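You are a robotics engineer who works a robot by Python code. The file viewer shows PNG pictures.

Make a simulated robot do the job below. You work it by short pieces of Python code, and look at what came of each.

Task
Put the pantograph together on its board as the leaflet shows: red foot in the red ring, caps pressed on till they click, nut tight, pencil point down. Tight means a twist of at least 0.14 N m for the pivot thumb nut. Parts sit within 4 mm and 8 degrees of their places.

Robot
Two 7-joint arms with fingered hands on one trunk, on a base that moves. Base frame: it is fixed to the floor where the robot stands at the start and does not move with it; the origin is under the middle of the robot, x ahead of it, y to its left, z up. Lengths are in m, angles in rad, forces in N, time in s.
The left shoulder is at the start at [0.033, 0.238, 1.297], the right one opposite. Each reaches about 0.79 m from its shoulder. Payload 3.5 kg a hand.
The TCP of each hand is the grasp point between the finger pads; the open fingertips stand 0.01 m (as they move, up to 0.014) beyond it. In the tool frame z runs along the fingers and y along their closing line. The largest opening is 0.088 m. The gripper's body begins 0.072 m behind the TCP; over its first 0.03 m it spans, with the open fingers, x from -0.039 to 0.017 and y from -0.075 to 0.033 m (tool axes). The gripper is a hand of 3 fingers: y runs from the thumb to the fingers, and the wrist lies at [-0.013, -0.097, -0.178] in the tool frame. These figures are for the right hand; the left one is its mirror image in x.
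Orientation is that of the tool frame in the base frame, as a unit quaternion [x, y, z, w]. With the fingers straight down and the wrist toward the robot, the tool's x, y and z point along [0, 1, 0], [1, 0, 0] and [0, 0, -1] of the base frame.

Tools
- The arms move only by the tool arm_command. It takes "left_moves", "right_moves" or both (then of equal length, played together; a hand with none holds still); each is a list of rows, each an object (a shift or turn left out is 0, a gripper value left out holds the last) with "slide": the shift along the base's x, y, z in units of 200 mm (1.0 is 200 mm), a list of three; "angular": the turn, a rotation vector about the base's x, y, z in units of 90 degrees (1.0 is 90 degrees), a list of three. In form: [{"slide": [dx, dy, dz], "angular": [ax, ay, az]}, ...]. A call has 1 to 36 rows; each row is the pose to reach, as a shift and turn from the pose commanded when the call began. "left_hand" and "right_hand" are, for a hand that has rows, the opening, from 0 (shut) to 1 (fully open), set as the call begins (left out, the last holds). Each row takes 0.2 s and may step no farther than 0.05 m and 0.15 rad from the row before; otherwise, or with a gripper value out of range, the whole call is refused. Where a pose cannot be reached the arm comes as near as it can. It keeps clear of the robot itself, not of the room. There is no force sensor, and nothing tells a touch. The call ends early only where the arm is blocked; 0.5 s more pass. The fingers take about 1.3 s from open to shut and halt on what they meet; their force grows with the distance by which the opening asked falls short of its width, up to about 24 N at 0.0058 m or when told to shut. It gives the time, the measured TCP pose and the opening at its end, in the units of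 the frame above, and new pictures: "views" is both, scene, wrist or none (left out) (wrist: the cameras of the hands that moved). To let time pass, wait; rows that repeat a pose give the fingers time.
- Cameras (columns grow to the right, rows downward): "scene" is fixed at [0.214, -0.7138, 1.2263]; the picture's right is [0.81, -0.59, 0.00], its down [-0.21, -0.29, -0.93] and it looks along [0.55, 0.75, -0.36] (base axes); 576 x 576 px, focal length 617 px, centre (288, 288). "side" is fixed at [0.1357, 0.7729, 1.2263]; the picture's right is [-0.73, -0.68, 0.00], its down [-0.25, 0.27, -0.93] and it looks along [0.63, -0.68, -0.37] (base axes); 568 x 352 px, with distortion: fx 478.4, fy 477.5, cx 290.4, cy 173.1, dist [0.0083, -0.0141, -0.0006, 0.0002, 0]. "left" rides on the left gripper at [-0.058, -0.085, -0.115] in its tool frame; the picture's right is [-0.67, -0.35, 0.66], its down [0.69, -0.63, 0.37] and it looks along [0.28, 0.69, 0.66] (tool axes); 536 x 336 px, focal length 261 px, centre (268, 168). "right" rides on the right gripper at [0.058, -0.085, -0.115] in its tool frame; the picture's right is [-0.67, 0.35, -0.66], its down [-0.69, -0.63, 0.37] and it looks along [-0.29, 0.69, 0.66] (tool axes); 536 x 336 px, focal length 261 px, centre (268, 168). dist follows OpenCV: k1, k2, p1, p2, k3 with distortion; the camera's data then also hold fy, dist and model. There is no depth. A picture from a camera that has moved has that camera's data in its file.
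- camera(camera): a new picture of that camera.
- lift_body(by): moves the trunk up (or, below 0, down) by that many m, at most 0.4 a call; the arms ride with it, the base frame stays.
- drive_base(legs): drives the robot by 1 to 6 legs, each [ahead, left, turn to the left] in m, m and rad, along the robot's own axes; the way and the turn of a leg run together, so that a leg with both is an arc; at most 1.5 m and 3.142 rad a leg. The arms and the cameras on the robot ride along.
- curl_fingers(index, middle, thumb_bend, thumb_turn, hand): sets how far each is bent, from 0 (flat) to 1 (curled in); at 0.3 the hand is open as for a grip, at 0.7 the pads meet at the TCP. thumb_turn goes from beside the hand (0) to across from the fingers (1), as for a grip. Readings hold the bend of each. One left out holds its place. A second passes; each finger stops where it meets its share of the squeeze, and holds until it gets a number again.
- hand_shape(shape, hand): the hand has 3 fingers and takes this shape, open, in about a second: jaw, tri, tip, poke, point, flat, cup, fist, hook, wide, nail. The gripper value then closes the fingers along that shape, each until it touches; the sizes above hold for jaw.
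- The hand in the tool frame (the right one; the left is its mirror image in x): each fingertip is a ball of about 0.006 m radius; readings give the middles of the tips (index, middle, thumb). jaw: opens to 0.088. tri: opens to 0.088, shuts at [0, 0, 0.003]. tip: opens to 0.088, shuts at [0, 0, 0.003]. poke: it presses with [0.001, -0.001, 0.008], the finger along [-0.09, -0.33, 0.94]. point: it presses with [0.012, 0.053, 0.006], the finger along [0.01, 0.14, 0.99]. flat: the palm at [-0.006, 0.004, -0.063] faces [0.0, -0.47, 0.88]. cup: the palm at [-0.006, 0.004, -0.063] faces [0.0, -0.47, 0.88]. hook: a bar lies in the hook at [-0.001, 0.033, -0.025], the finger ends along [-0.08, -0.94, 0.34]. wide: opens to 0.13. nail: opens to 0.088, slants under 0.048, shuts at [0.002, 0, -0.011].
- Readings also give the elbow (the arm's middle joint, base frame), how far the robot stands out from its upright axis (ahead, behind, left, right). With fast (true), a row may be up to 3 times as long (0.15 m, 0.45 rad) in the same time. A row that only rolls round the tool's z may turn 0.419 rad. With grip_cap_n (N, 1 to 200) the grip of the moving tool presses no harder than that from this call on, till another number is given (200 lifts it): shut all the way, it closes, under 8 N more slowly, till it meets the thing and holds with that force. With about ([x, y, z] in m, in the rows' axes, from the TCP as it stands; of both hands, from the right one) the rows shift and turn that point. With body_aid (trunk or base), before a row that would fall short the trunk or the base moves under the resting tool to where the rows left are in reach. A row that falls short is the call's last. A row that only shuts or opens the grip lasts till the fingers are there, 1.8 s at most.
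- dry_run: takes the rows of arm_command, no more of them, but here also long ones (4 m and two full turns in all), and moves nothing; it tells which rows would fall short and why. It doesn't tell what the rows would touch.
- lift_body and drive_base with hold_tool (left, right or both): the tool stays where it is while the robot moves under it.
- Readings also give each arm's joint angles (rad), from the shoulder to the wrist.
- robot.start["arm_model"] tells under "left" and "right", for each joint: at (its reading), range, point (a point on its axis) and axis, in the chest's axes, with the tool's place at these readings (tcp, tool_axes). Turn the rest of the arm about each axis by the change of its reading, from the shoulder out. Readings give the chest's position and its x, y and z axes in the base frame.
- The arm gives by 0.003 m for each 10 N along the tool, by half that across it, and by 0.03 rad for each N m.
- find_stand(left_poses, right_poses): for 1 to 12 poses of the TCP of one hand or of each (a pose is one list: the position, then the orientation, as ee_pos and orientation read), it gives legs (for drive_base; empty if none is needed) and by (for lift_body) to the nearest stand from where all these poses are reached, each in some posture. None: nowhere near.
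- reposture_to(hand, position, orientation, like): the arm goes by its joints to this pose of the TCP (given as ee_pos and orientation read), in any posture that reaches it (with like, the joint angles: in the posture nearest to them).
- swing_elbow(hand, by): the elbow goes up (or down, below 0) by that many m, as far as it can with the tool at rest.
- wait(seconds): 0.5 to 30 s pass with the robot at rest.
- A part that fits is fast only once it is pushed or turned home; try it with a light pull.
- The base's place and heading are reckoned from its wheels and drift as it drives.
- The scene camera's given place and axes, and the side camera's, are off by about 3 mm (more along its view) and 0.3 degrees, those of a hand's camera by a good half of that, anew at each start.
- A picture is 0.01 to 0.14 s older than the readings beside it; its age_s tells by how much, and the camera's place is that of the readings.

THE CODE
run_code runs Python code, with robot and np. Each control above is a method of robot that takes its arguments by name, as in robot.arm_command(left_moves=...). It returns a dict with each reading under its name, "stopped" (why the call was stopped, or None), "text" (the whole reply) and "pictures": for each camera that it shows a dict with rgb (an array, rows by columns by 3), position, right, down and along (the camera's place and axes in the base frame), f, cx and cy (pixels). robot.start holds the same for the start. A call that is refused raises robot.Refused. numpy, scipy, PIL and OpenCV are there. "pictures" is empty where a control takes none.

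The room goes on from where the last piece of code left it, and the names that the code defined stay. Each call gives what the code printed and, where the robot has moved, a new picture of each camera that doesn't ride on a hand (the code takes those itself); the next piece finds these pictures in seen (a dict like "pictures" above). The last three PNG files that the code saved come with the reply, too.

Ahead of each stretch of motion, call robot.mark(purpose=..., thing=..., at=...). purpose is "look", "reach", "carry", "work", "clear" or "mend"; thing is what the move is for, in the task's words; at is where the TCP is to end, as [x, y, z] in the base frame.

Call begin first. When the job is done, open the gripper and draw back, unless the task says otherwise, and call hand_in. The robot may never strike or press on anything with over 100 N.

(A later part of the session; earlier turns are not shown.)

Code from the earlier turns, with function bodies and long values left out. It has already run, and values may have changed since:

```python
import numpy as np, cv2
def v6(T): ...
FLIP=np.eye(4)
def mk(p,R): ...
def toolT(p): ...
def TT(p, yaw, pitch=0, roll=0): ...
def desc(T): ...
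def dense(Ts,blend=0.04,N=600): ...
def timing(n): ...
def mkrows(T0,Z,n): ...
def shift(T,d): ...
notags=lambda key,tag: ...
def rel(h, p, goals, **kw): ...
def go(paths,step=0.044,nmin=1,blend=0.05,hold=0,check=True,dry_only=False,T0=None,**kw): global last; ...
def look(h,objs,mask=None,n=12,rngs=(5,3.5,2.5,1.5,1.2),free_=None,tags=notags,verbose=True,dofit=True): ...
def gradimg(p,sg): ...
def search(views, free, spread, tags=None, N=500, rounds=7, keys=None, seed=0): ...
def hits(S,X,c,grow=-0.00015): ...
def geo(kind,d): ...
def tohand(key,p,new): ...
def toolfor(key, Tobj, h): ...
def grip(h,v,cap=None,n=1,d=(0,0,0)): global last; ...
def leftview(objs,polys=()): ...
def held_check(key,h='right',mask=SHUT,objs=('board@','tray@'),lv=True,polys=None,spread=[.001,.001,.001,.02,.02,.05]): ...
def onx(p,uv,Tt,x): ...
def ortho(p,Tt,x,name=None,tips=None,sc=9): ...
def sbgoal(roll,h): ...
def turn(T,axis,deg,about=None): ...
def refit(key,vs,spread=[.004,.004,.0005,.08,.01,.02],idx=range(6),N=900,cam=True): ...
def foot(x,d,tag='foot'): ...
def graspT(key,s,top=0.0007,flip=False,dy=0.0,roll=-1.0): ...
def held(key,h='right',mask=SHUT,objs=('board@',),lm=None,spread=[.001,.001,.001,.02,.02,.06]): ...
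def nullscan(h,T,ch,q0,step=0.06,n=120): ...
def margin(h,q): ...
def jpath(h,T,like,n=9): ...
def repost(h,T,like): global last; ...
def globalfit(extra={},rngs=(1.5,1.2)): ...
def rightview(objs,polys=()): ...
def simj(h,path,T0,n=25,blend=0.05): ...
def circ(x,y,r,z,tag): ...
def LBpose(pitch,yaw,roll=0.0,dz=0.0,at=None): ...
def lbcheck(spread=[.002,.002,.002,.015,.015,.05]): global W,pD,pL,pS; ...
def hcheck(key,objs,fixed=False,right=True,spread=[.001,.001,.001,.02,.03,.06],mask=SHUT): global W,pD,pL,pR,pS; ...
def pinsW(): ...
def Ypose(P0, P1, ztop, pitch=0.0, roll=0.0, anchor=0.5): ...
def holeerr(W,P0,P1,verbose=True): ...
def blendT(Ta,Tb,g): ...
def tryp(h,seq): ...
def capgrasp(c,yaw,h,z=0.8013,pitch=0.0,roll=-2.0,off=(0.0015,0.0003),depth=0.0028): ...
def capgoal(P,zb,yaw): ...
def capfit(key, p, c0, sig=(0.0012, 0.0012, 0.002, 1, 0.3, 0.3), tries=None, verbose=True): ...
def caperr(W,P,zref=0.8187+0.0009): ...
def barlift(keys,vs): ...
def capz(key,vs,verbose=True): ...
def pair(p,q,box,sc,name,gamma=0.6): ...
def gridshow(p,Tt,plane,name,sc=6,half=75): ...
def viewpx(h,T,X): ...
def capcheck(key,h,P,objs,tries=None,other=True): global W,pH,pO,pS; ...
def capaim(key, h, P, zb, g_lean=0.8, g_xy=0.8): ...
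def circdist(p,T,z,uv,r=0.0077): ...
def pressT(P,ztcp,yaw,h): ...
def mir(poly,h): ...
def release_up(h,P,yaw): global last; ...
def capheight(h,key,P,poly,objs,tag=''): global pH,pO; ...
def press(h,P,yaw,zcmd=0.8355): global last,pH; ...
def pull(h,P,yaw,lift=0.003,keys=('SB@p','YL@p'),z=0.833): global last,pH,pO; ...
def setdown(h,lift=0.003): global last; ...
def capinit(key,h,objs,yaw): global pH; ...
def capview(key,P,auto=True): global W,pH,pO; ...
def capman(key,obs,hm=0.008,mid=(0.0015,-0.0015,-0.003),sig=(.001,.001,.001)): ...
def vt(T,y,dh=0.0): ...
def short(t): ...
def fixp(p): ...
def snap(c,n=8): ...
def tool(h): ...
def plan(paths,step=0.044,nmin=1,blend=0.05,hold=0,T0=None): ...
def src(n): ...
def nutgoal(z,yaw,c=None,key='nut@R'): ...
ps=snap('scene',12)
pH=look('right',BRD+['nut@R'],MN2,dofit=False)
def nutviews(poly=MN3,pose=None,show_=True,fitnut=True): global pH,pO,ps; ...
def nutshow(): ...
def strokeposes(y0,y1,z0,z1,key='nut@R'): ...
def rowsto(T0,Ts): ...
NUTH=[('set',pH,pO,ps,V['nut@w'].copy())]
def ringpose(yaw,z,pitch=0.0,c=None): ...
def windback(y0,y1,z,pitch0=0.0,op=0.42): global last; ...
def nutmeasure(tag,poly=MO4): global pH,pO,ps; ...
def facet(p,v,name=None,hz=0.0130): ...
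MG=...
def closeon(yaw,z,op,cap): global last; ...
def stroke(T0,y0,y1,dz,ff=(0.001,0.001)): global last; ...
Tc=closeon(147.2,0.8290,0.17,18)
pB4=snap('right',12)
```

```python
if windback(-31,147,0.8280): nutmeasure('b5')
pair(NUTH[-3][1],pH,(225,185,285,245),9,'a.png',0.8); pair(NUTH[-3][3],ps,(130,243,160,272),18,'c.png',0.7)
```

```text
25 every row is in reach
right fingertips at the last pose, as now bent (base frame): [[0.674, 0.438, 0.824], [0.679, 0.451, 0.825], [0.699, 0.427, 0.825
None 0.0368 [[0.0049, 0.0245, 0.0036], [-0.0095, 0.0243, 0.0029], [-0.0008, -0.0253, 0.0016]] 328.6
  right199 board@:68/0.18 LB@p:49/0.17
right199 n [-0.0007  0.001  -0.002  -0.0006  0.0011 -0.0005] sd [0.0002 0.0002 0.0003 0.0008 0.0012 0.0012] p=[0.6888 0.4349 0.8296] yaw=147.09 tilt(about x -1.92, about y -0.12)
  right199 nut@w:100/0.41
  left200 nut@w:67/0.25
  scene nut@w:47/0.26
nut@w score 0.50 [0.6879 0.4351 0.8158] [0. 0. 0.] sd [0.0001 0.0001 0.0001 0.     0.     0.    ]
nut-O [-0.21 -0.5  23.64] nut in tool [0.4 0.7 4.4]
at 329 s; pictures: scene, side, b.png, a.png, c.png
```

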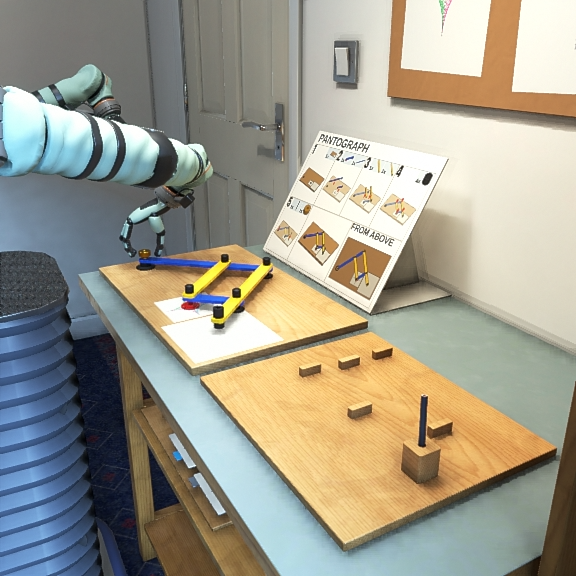

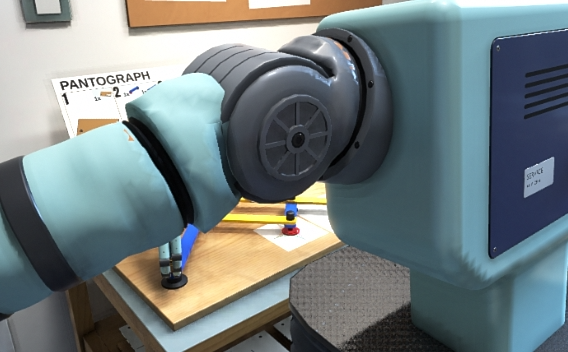

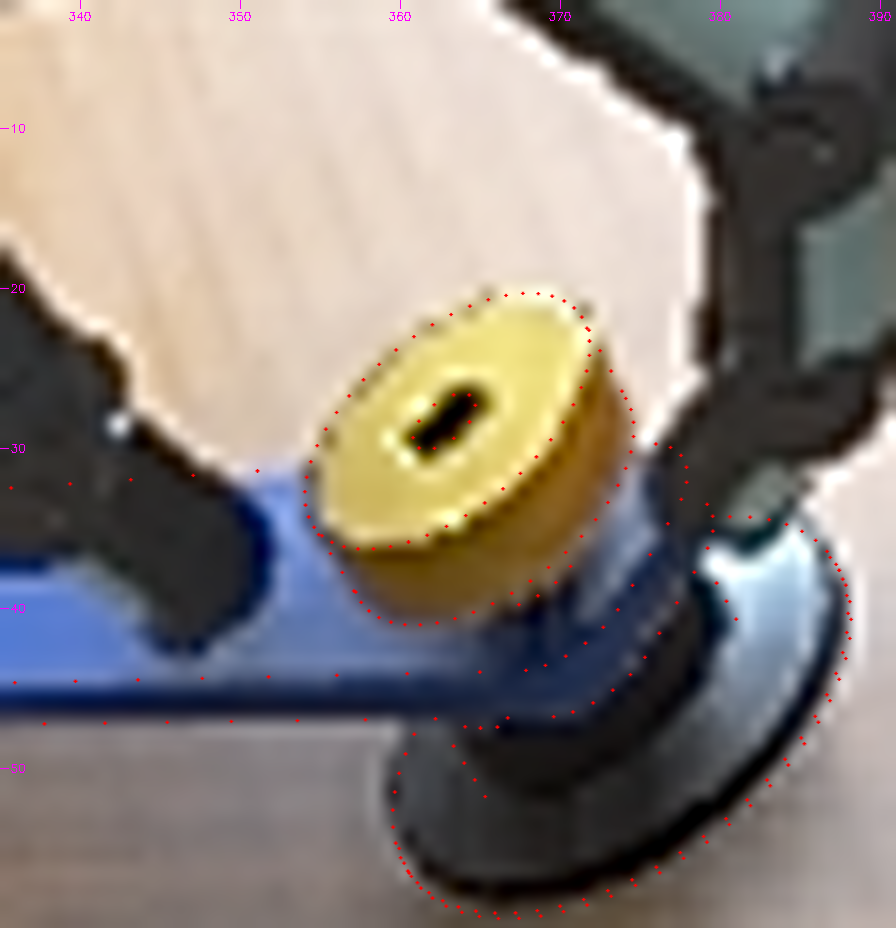

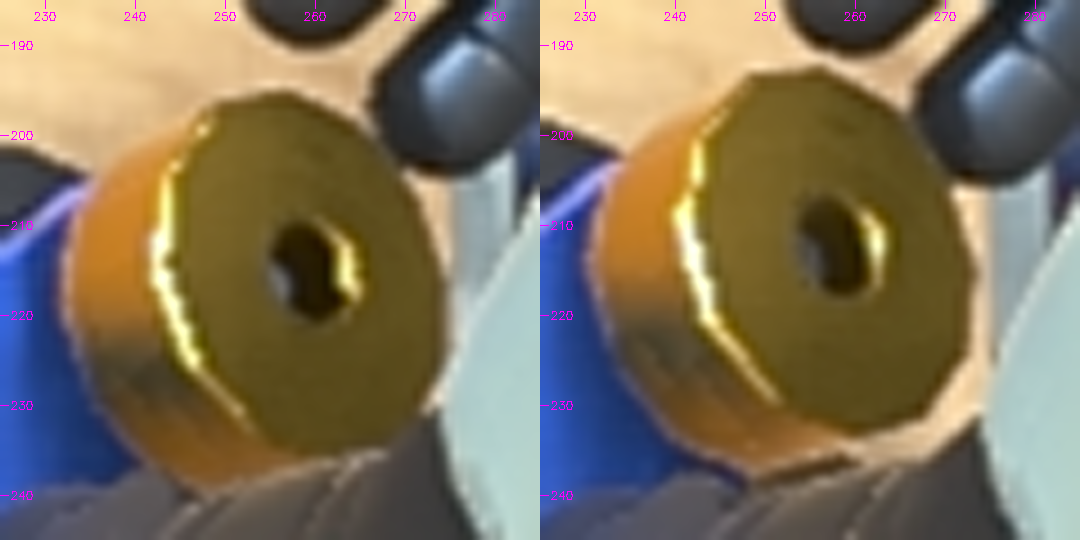

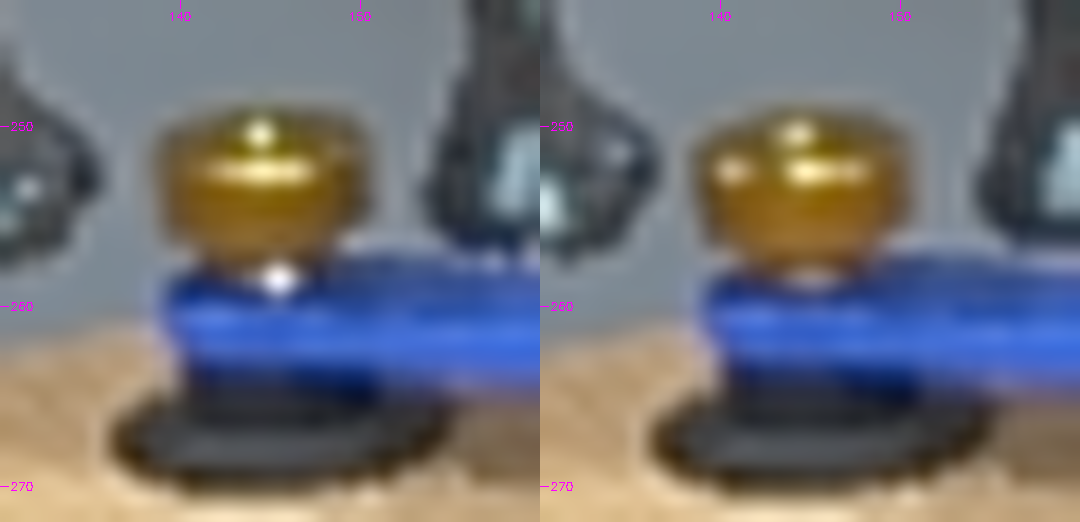

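```python
Tc=closeon(147.1,0.8286,0.17,18)
pB4=snap('right',12)
if stroke(Tc,147.1,-31,0.0,ff=(0.0005,0.0003)):
    nutmeasure('s6',MG); pair(pB4,pH,(225,185,290,240),9,'c.png',0.8)
```

```text
closed 0.0219 [[0.0049, 0.0154, 0.0031], [-0.0095, 0.0167, 0.0024], [-0.0002, -0.0166, 0.0021]] 329.7
23 every row is in reach right fingertips at the last pose, as 
None 0.0179 [[0.0062, 0.0137, 0.0033], [-0.0084, 0.0161, 0.0026], [0.0015, -0.0144, 0.0025]] 335.1
  right201 board@:155/0.28 LB@p:37/0.36 cap0@p:7/0.40
right201 n [ 0.0004  0.0007 -0.0004 -0.0012  0.0014 -0.0013] sd [0.0002 0.0002 0.0002 0.0008 0.0009 0.0009] p=[0.6873 0.4377 0.8278] yaw=-31.21 tilt(about x -2.04, about y 0.06)
  right201 nut@w:71/0.41
  left202 nut@w:57/0.34
  scene nut@w:41/0.34
nut@w score 0.45 [0.6876 0.4354 0.8149] [0. 0. 0.] sd [0.0001 0.0002 0.0002 0.     0.     0.    ]
nut-O [-0.45 -0.14 22.79] nut in tool [-1.8  1.3  3.5]
at 335 s; pictures: scene, side, a.png, b.png, c.png
```

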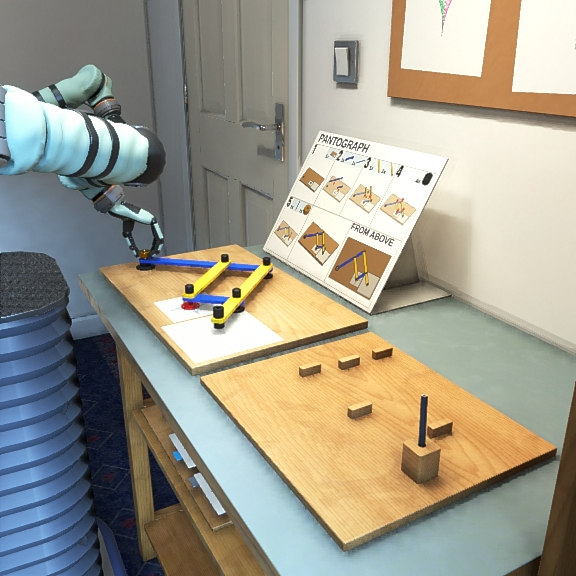

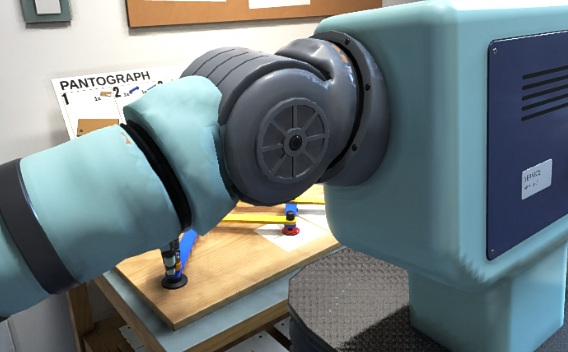

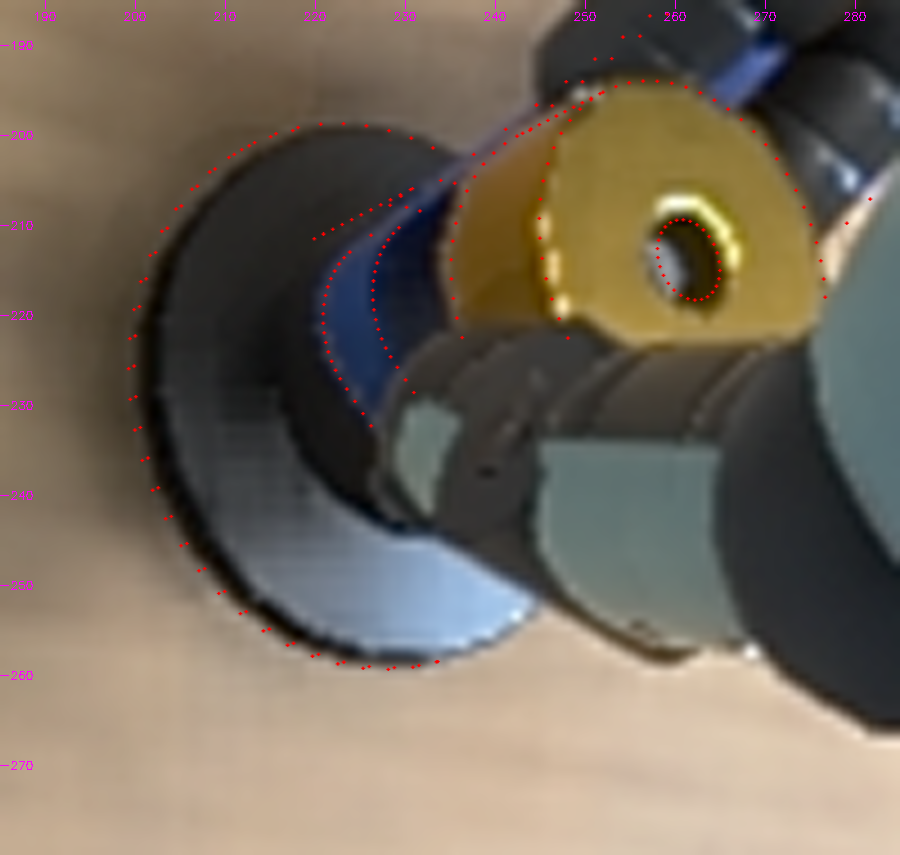

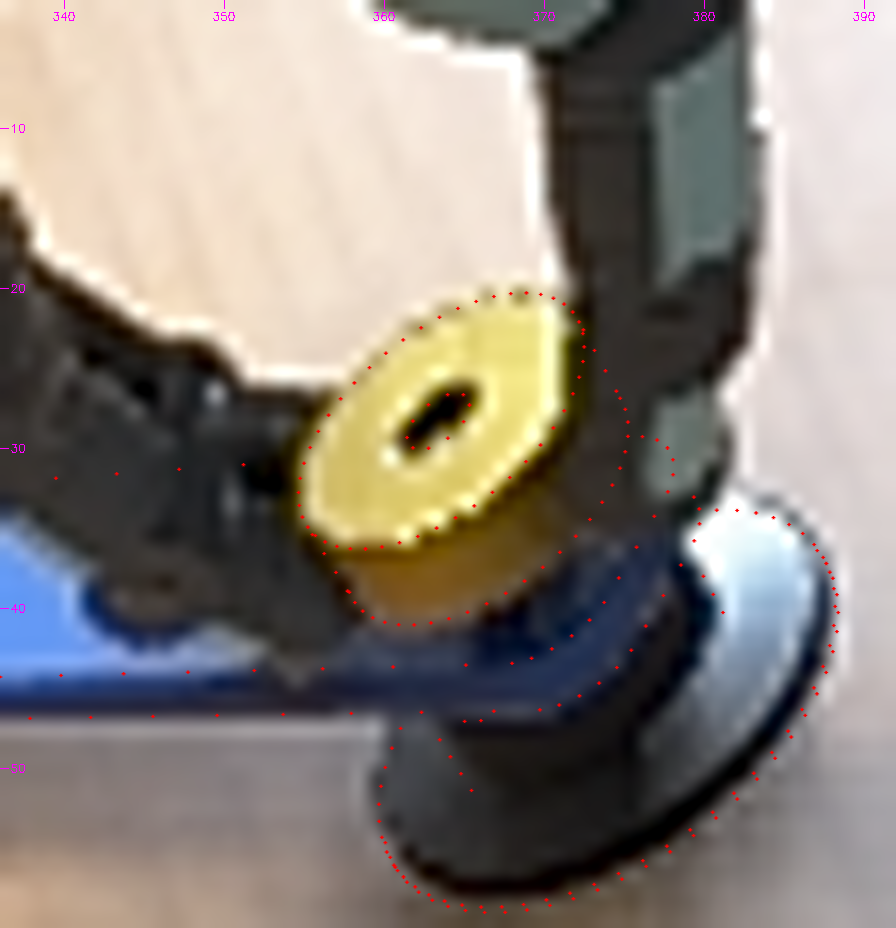

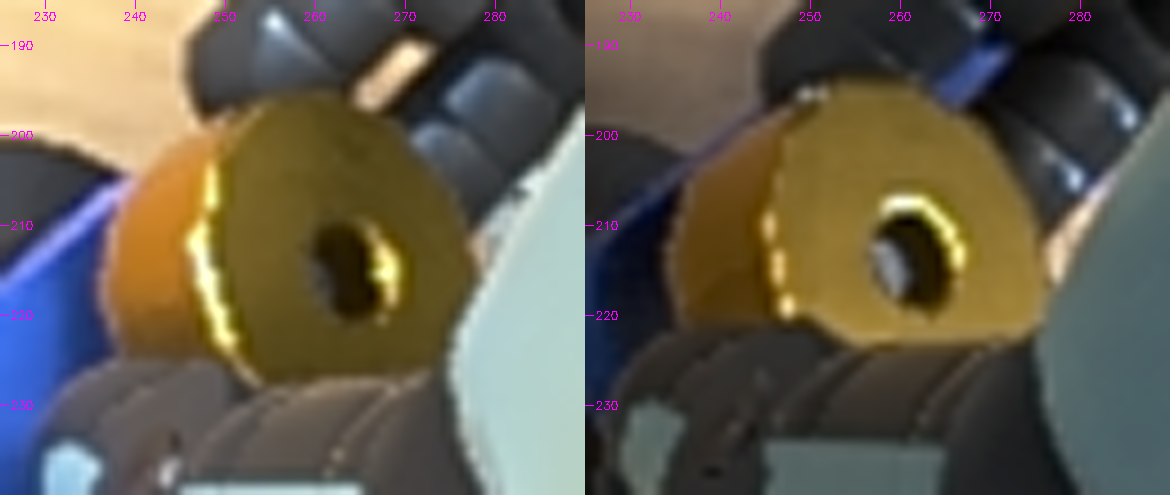

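```python
if windback(-31,147,0.8275): nutmeasure('b6')
pair(NUTH[-3][1],pH,(225,185,285,245),9,'a.png',0.8); pair(NUTH[-3][3],ps,(130,243,160,272),18,'c.png',0.7)
```

```text
25 every row is in reach
right fingertips at the last pose, as now bent (base frame): [[0.672, 0.436, 0.823], [0.679, 0.45, 0.823], [0.698, 0.425, 0.824]
None 0.0367 [[0.0054, 0.0236, 0.0031], [-0.0086, 0.0244, 0.0028], [-0.0006, -0.0254, 0.0034]] 341.6
  right203 board@:69/0.21 LB@p:42/0.10
right203 n [-0.0002  0.0005 -0.0016 -0.0015  0.0013 -0.0002] sd [0.0002 0.0002 0.0003 0.0009 0.0012 0.0012] p=[0.6883 0.4322 0.8273] yaw=147.08 tilt(about x -1.95, about y -0.04)
  right203 nut@w:80/0.43
  left204 nut@w:67/0.25
  scene nut@w:48/0.24
nut@w score 0.48 [0.688  0.435  0.8151] [0. 0. 0.] sd [0.0001 0.0001 0.0001 0.     0.     0.    ]
nut-O [-0.11 -0.58 22.92] nut in tool [-2.2  1.7  2.9]
at 342 s; pictures: scene, side, b.png, a.png, c.png
```

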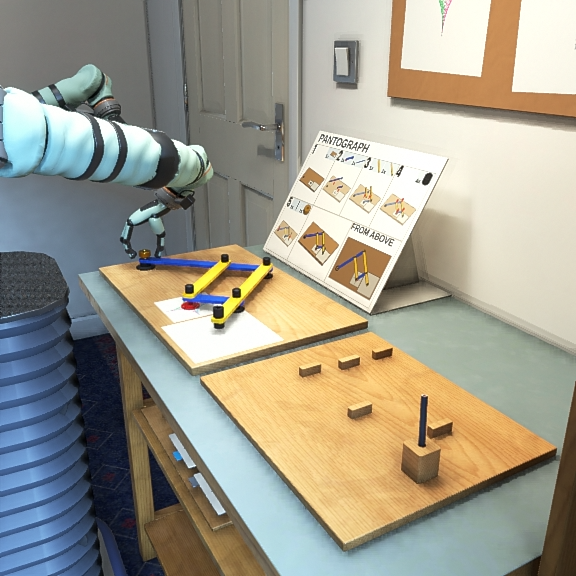

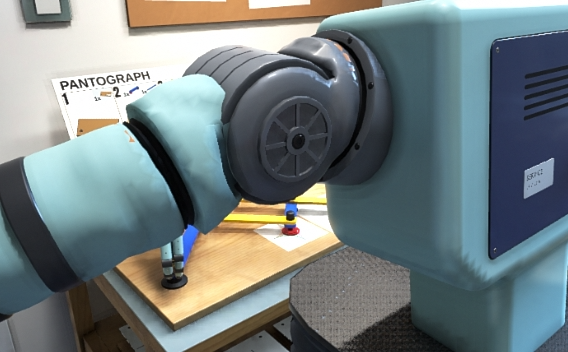

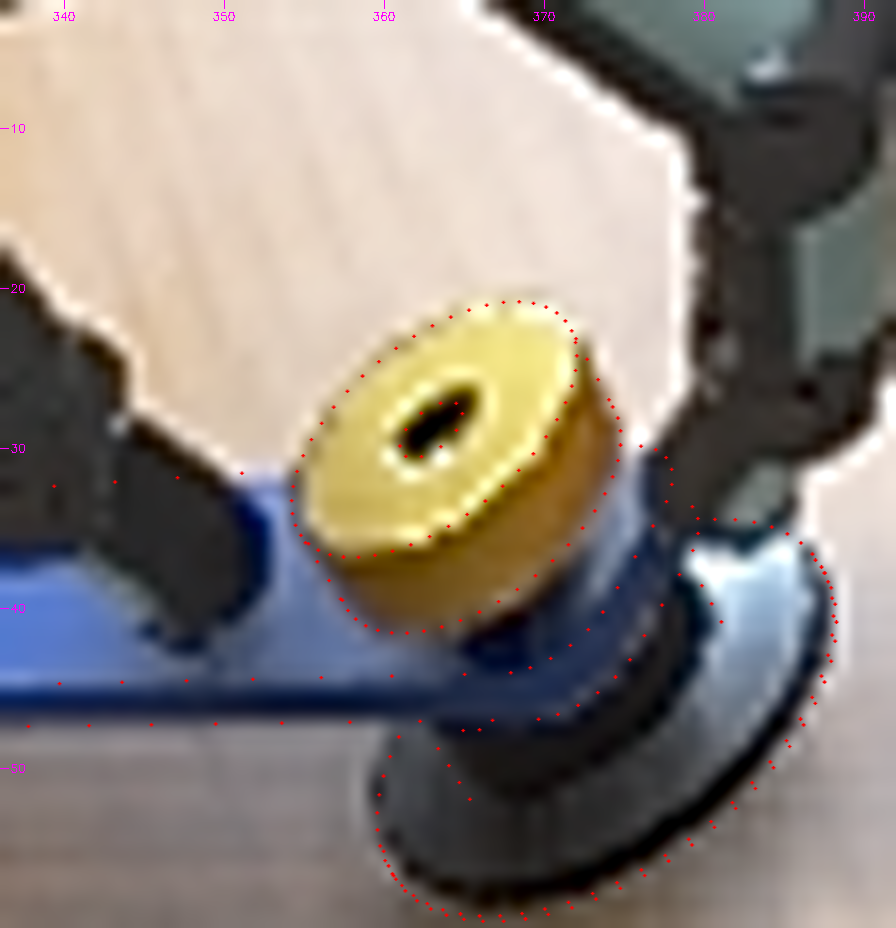

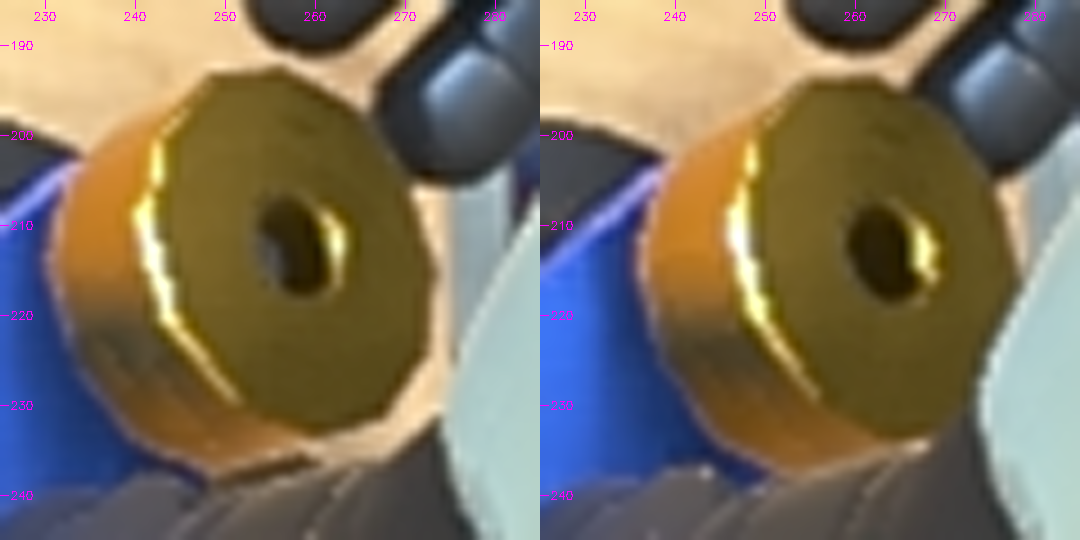

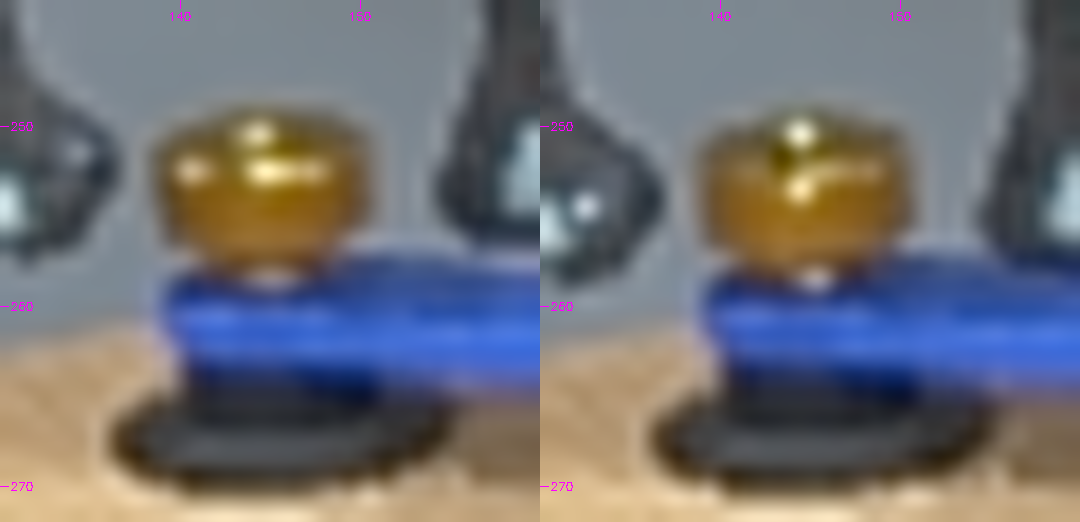

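```python
def cycle(tag,z,op=0.17,cap=18,zb=0.8272):
    global pB4,pE,pH
    y0=np.degrees(v6(toolT(pH)@FLIP.T)[3])
    robot.mark(purpose='work',thing='pivot thumb nut',at=[float(v) for v in ringpose(-31,z)[:3,3]])
    Tc=closeon(y0,z,op,cap); pB4=snap('right',12)
    if stroke(Tc,y0,-31,0.0,ff=(0.0005,0.0003)):
        nutmeasure('s'+tag,MG); pE=pH; pair(pB4,pH,(225,185,290,240),9,'b.png',0.8)
        print('board',desc(toolT(pH)))
cycle('7',0.8280)
```

```text
closed 0.0221 [[0.0056, 0.0163, 0.0031], [-0.0088, 0.0162, 0.0029], [0.0, -0.0151, 0.0017]] 342.6
23 every row is in reach right fingertips at the last pose, as 
None 0.017 [[0.0047, 0.0148, 0.0026], [-0.0088, 0.0162, 0.0029], [0.0006, -0.0142, 0.0025]] 347.9
  right205 board@:154/0.27 LB@p:36/0.34 cap0@p:8/0.40
right205 n [ 0.0004  0.0005  0.0002 -0.0002  0.0028 -0.0012] sd [0.0002 0.0002 0.0002 0.0008 0.001  0.0009] p=[0.6875 0.438  0.8278] yaw=-31.19 tilt(about x -1.70, about y 0.02)
  right205 nut@w:76/0.49
  left206 nut@w:55/0.41
  scene nut@w:40/0.38
nut@w score 0.45 [0.6878 0.4356 0.8145] [0. 0. 0.] sd [0.0001 0.0002 0.0002 0.     0.     0.    ]
nut-O [-0.24 -0.02 22.39] nut in tool [-1.9  1.5  3.9]
board p=[0.6875 0.438  0.8278] yaw=-31.19 tilt(about x -1.70, about y 0.02)
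at 348 s; pictures: scene, side, a.png, c.png, b.png
```

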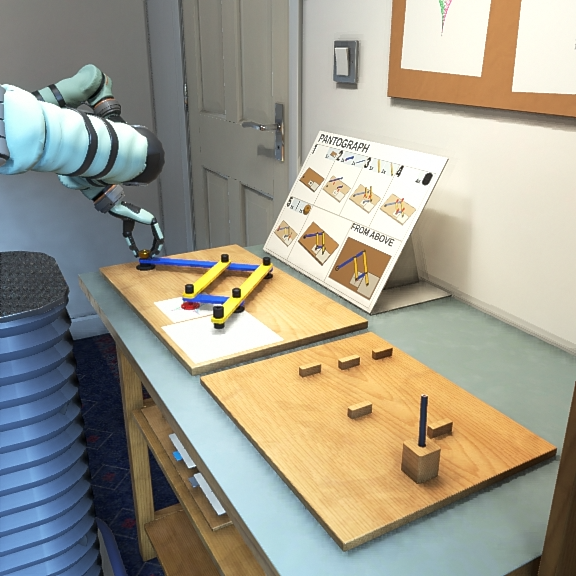

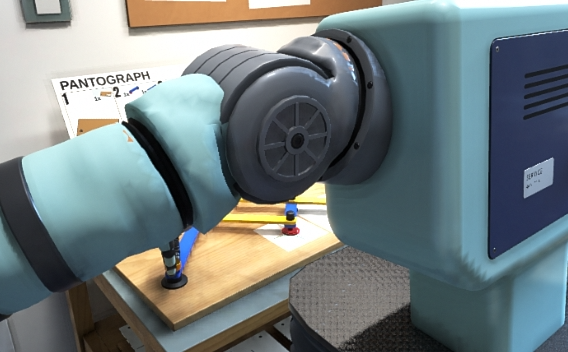

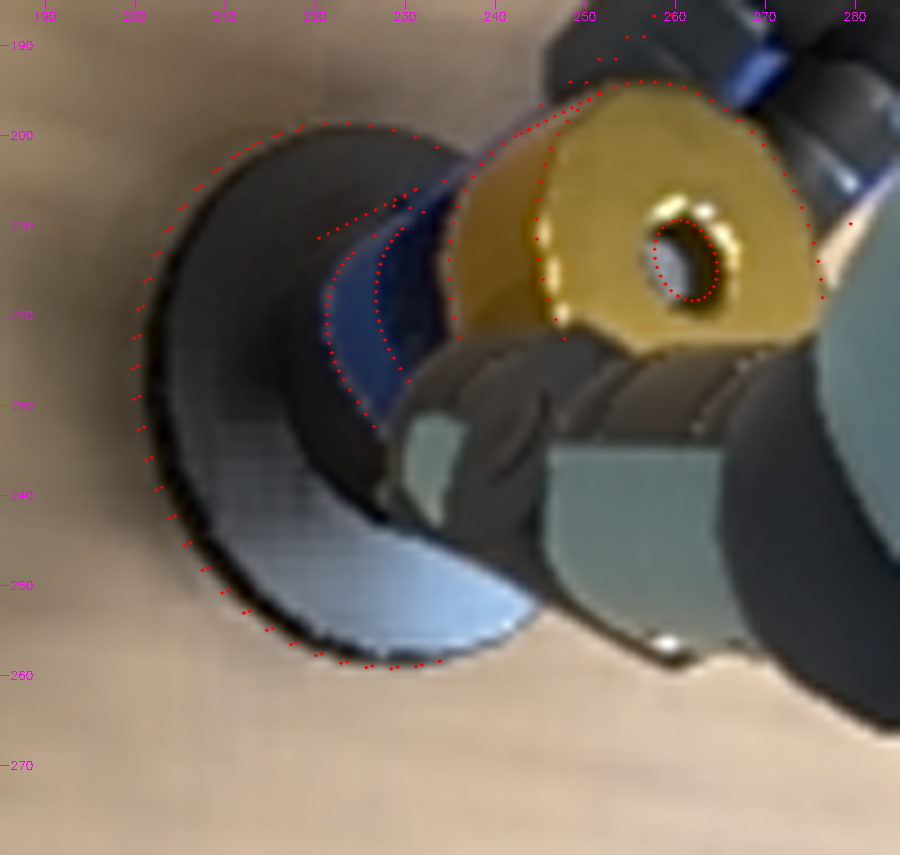

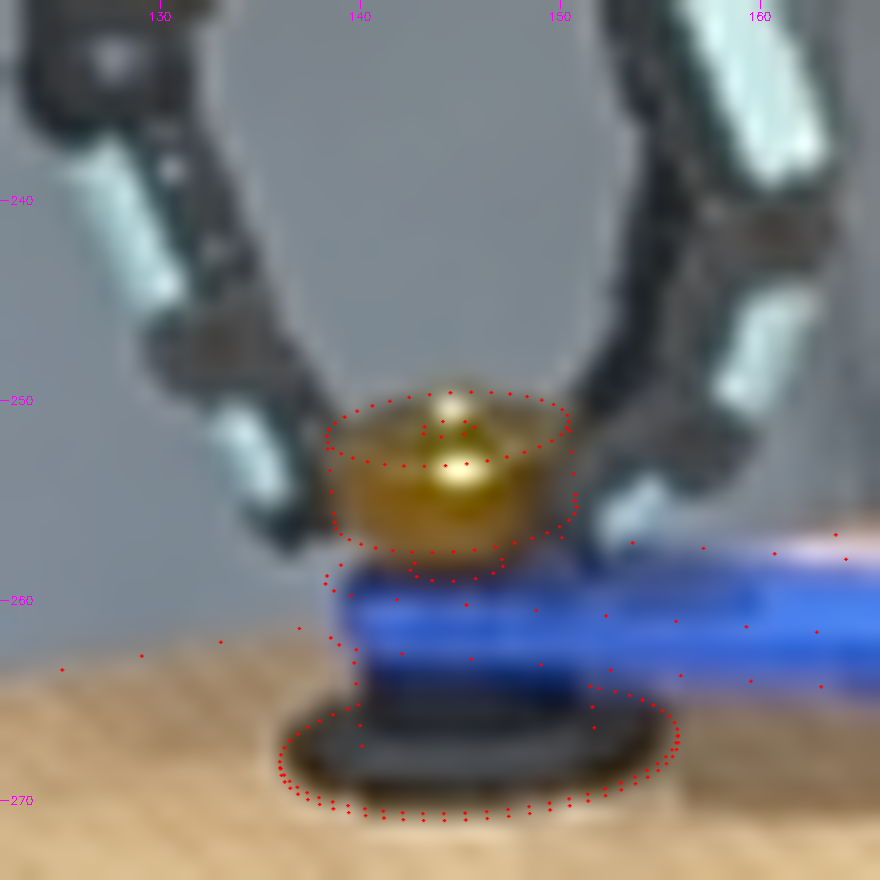

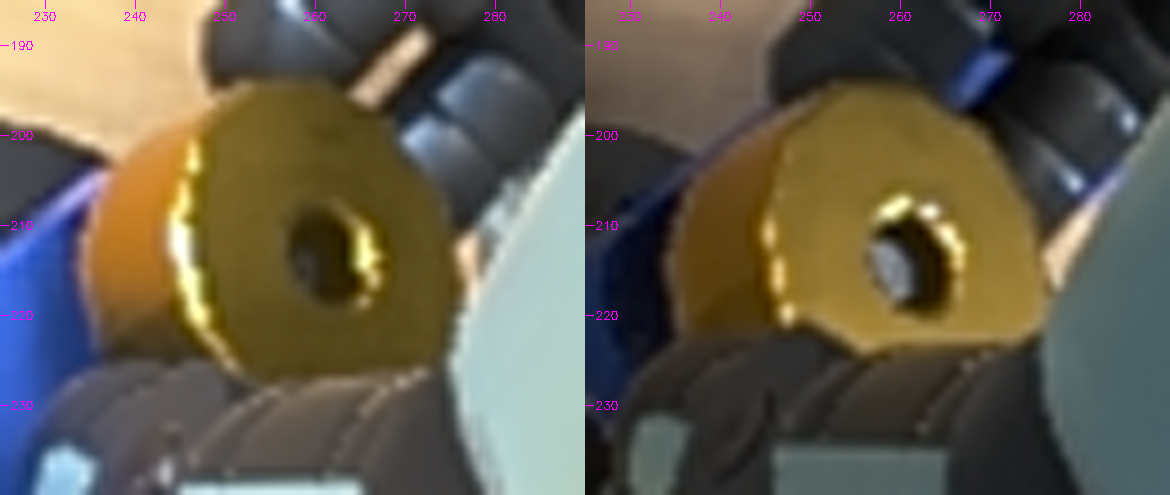

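```python
if windback(-31,147,0.8272): nutmeasure('b7'); cycle('8',0.8274)
pair(NUTH[-4][1],NUTH[-2][1],(225,185,285,245),9,'a.png',0.8)
```

```text
25 every row is in reach
right fingertips at the last pose, as now bent (base frame): [[0.673, 0.439, 0.823], [0.679, 0.451, 0.824], [0.699, 0.427, 0.823
None 0.0352 [[0.0057, 0.0238, 0.0029], [-0.0086, 0.0242, 0.0043], [0.0002, -0.0249, 0.0025]] 354.4
  right207 board@:68/0.22 LB@p:45/0.27
right207 n [-0.0006 -0.001   0.0004  0.0009  0.0019 -0.    ] sd [0.0002 0.0002 0.0003 0.0008 0.0013 0.0012] p=[0.6886 0.4348 0.8279] yaw=147.41 tilt(about x -2.08, about y 0.07)
  right207 nut@w:101/0.33
  left208 nut@w:66/0.22
  scene nut@w:46/0.29
nut@w score 0.49 [0.6878 0.4351 0.8148] [0. 0. 0.] sd [0.0001 0.0001 0.0001 0.     0.     0.    ]
nut-O [-0.31 -0.49 22.62] nut in tool [0.2 0.7 3.8]
closed 0.0201 [[0.0053, 0.0134, 0.0034], [-0.009, 0.0158, 0.0036], [-0.0001, -0.0146, 0.0022]] 355.4
23 every row is in reach right fingertips at the last pose, as 
None 0.0173 [[0.0056, 0.0125, 0.003], [-0.0082, 0.0157, 0.0034], [0.0002, -0.0162, 0.002]] 360.9
  right209 board@:160/0.31 LB@p:34/0.35 cap0@p:6/0.28
right209 n [ 0.      0.0004  0.0008 -0.0001  0.0022 -0.0011] sd [0.0002 0.0002 0.0002 0.0007 0.0009 0.0009] p=[0.6888 0.4374 0.8273] yaw=-31.27 tilt(about x -2.01, about y -0.04)
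  right209 nut@w:73/0.48
  left210 nut@w:60/0.41
  scene nut@w:36/0.38
nut@w score 0.46 [0.688  0.4353 0.8139] [0. 0. 0.] sd [0.0001 0.0002 0.0002 0.     0.     0.    ]
nut-O [-0.1  -0.26 21.75] nut in tool [-2.2  0.2  4. ]
board p=[0.6888 0.4374 0.8273] yaw=-31.27 tilt(about x -2.01, about y -0.04)
at 361 s; pictures: scene, side, c.png, b.png, a.png
```

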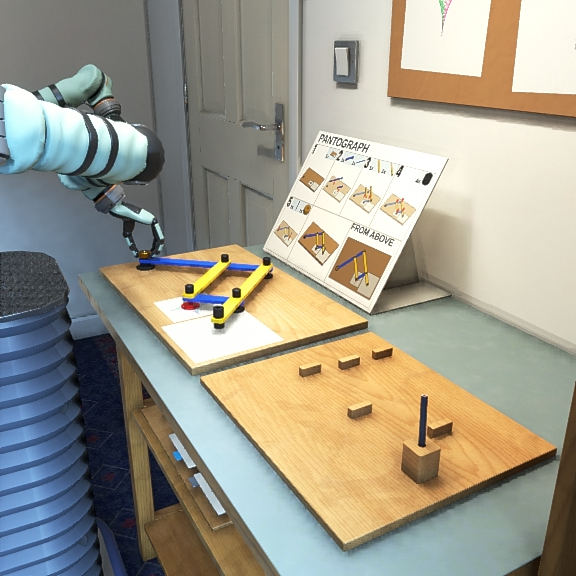

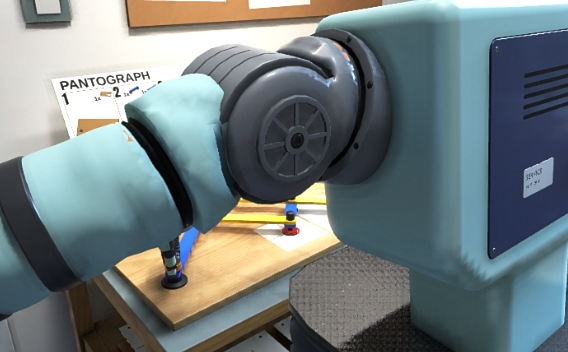

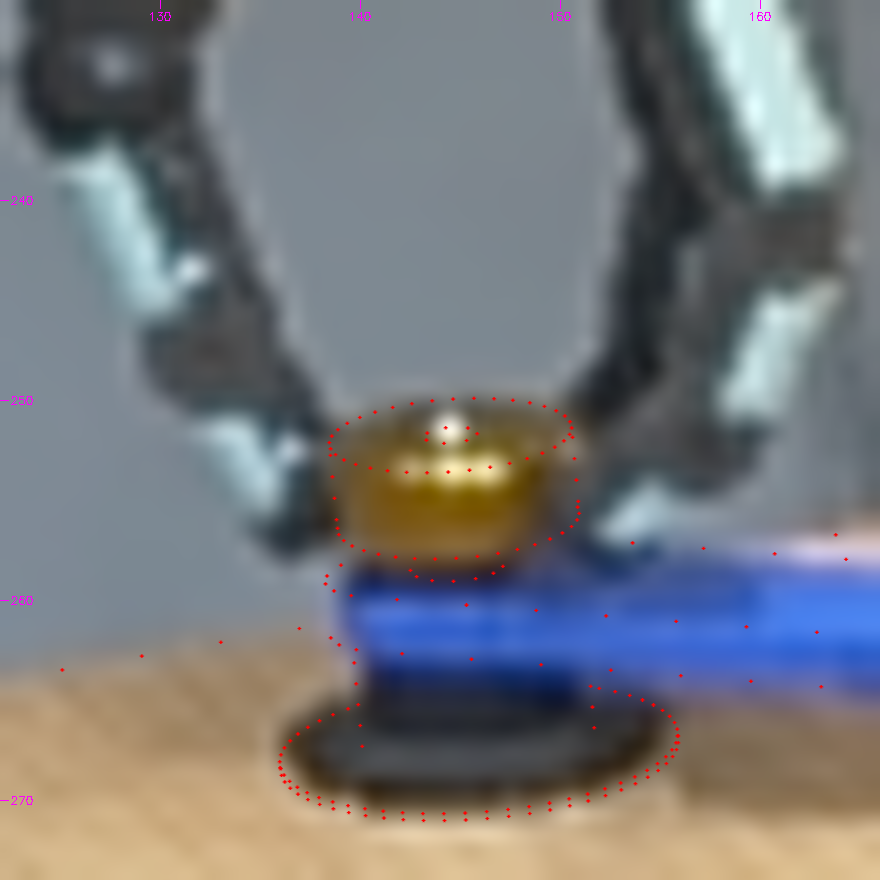

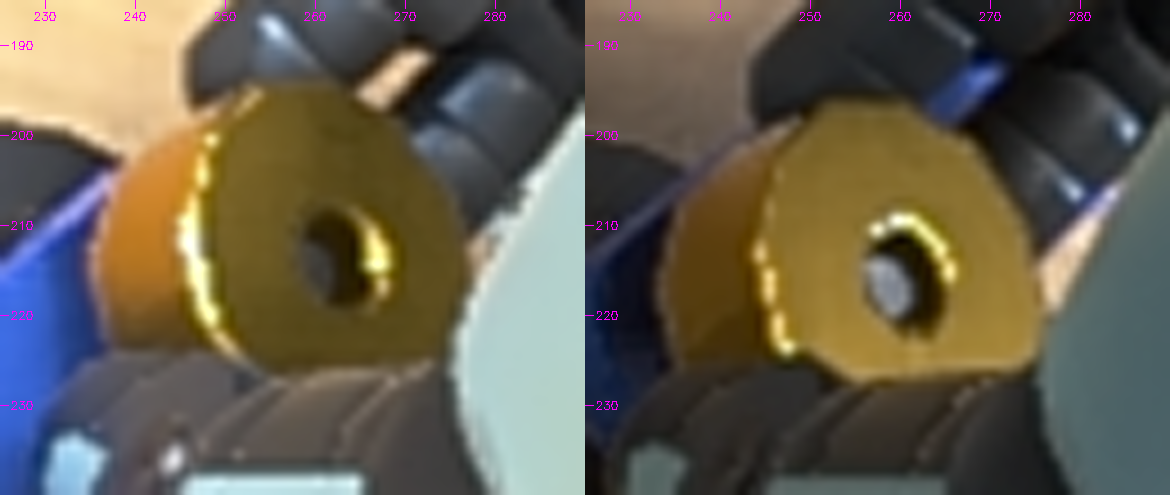

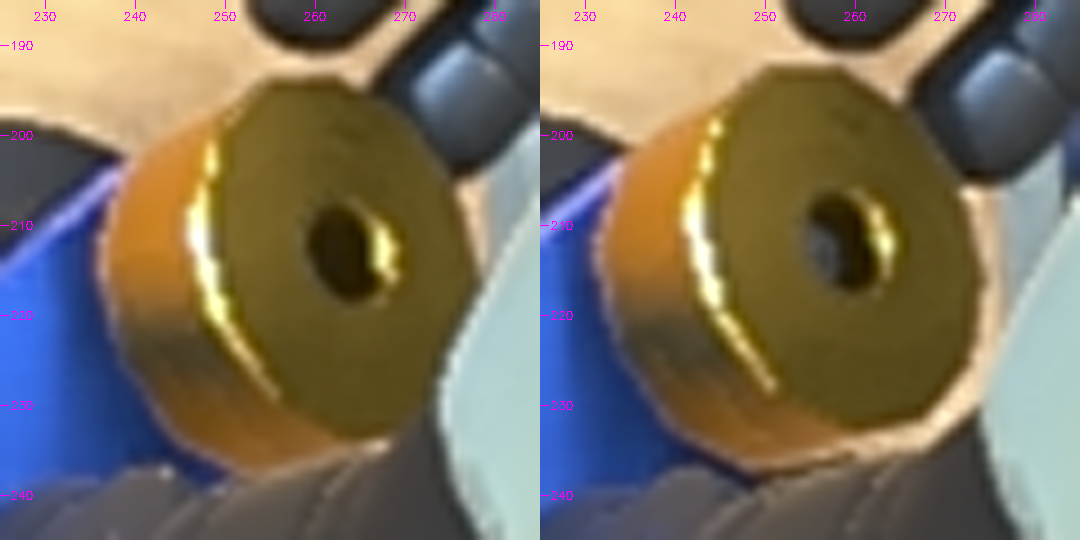

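```python
if windback(-31,147,0.8270): nutmeasure('b8'); cycle('9',0.8270)
pair(NUTH[-4][1],NUTH[-2][1],(225,185,285,245),9,'a.png',0.8)
```

```text
25 every row is in reach
right fingertips at the last pose, as now bent (base frame): [[0.673, 0.436, 0.823], [0.679, 0.45, 0.823], [0.7, 0.426, 0.823]]
None 0.0359 [[0.0053, 0.0247, 0.0039], [-0.0089, 0.0242, 0.0043], [0.0007, -0.025, 0.002]] 367.6
  right211 board@:70/0.15 LB@p:38/0.13
right211 n [-0.0004  0.0001 -0.0006  0.0006  0.0016 -0.0007] sd [0.0002 0.0002 0.0003 0.0008 0.0012 0.0012] p=[0.6876 0.4323 0.8269] yaw=147.39 tilt(about x -2.00, about y 0.02)
  right211 nut@w:74/0.37
  left212 nut@w:67/0.34
  scene nut@w:45/0.32
nut@w score 0.48 [0.6878 0.4351 0.8141] [0. 0. 0.] sd [0.0001 0.0001 0.0001 0.     0.     0.    ]
nut-O [-0.23 -0.5  21.94] nut in tool [-2.5  1.2  3.5]
closed 0.02 [[0.0049, 0.0139, 0.0031], [-0.0098, 0.0143, 0.0024], [-0.0008, -0.0155, 0.0017]] 368.7
23 every row is in reach right fingertips at the last pose, as 
None 0.0165 [[0.0046, 0.0102, 0.0019], [-0.0099, 0.016, 0.0036], [0.0032, -0.0139, 0.0027]] 374.0
  right213 board@:154/0.27 LB@p:20/0.55
right213 n [-0.001  -0.001   0.0021  0.0017  0.002  -0.0015] sd [0.0002 0.0002 0.0003 0.0008 0.001  0.001 ] p=[0.6902 0.4406 0.8258] yaw=-31.42 tilt(about x -2.32, about y -0.14)
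  right213 nut@w:57/0.38
  left214 nut@w:51/0.46
  scene nut@w:38/0.38
nut@w score 0.40 [0.6874 0.4354 0.8136] [0. 0. 0.] sd [0.0001 0.0002 0.0002 0.     0.     0.    ]
nut-O [-0.63 -0.13 21.46] nut in tool [-5.8  0.2  2.9]
board p=[0.6902 0.4406 0.8258] yaw=-31.42 tilt(about x -2.32, about y -0.14)
at 374 s; pictures: scene, side, c.png, b.png, a.png
```

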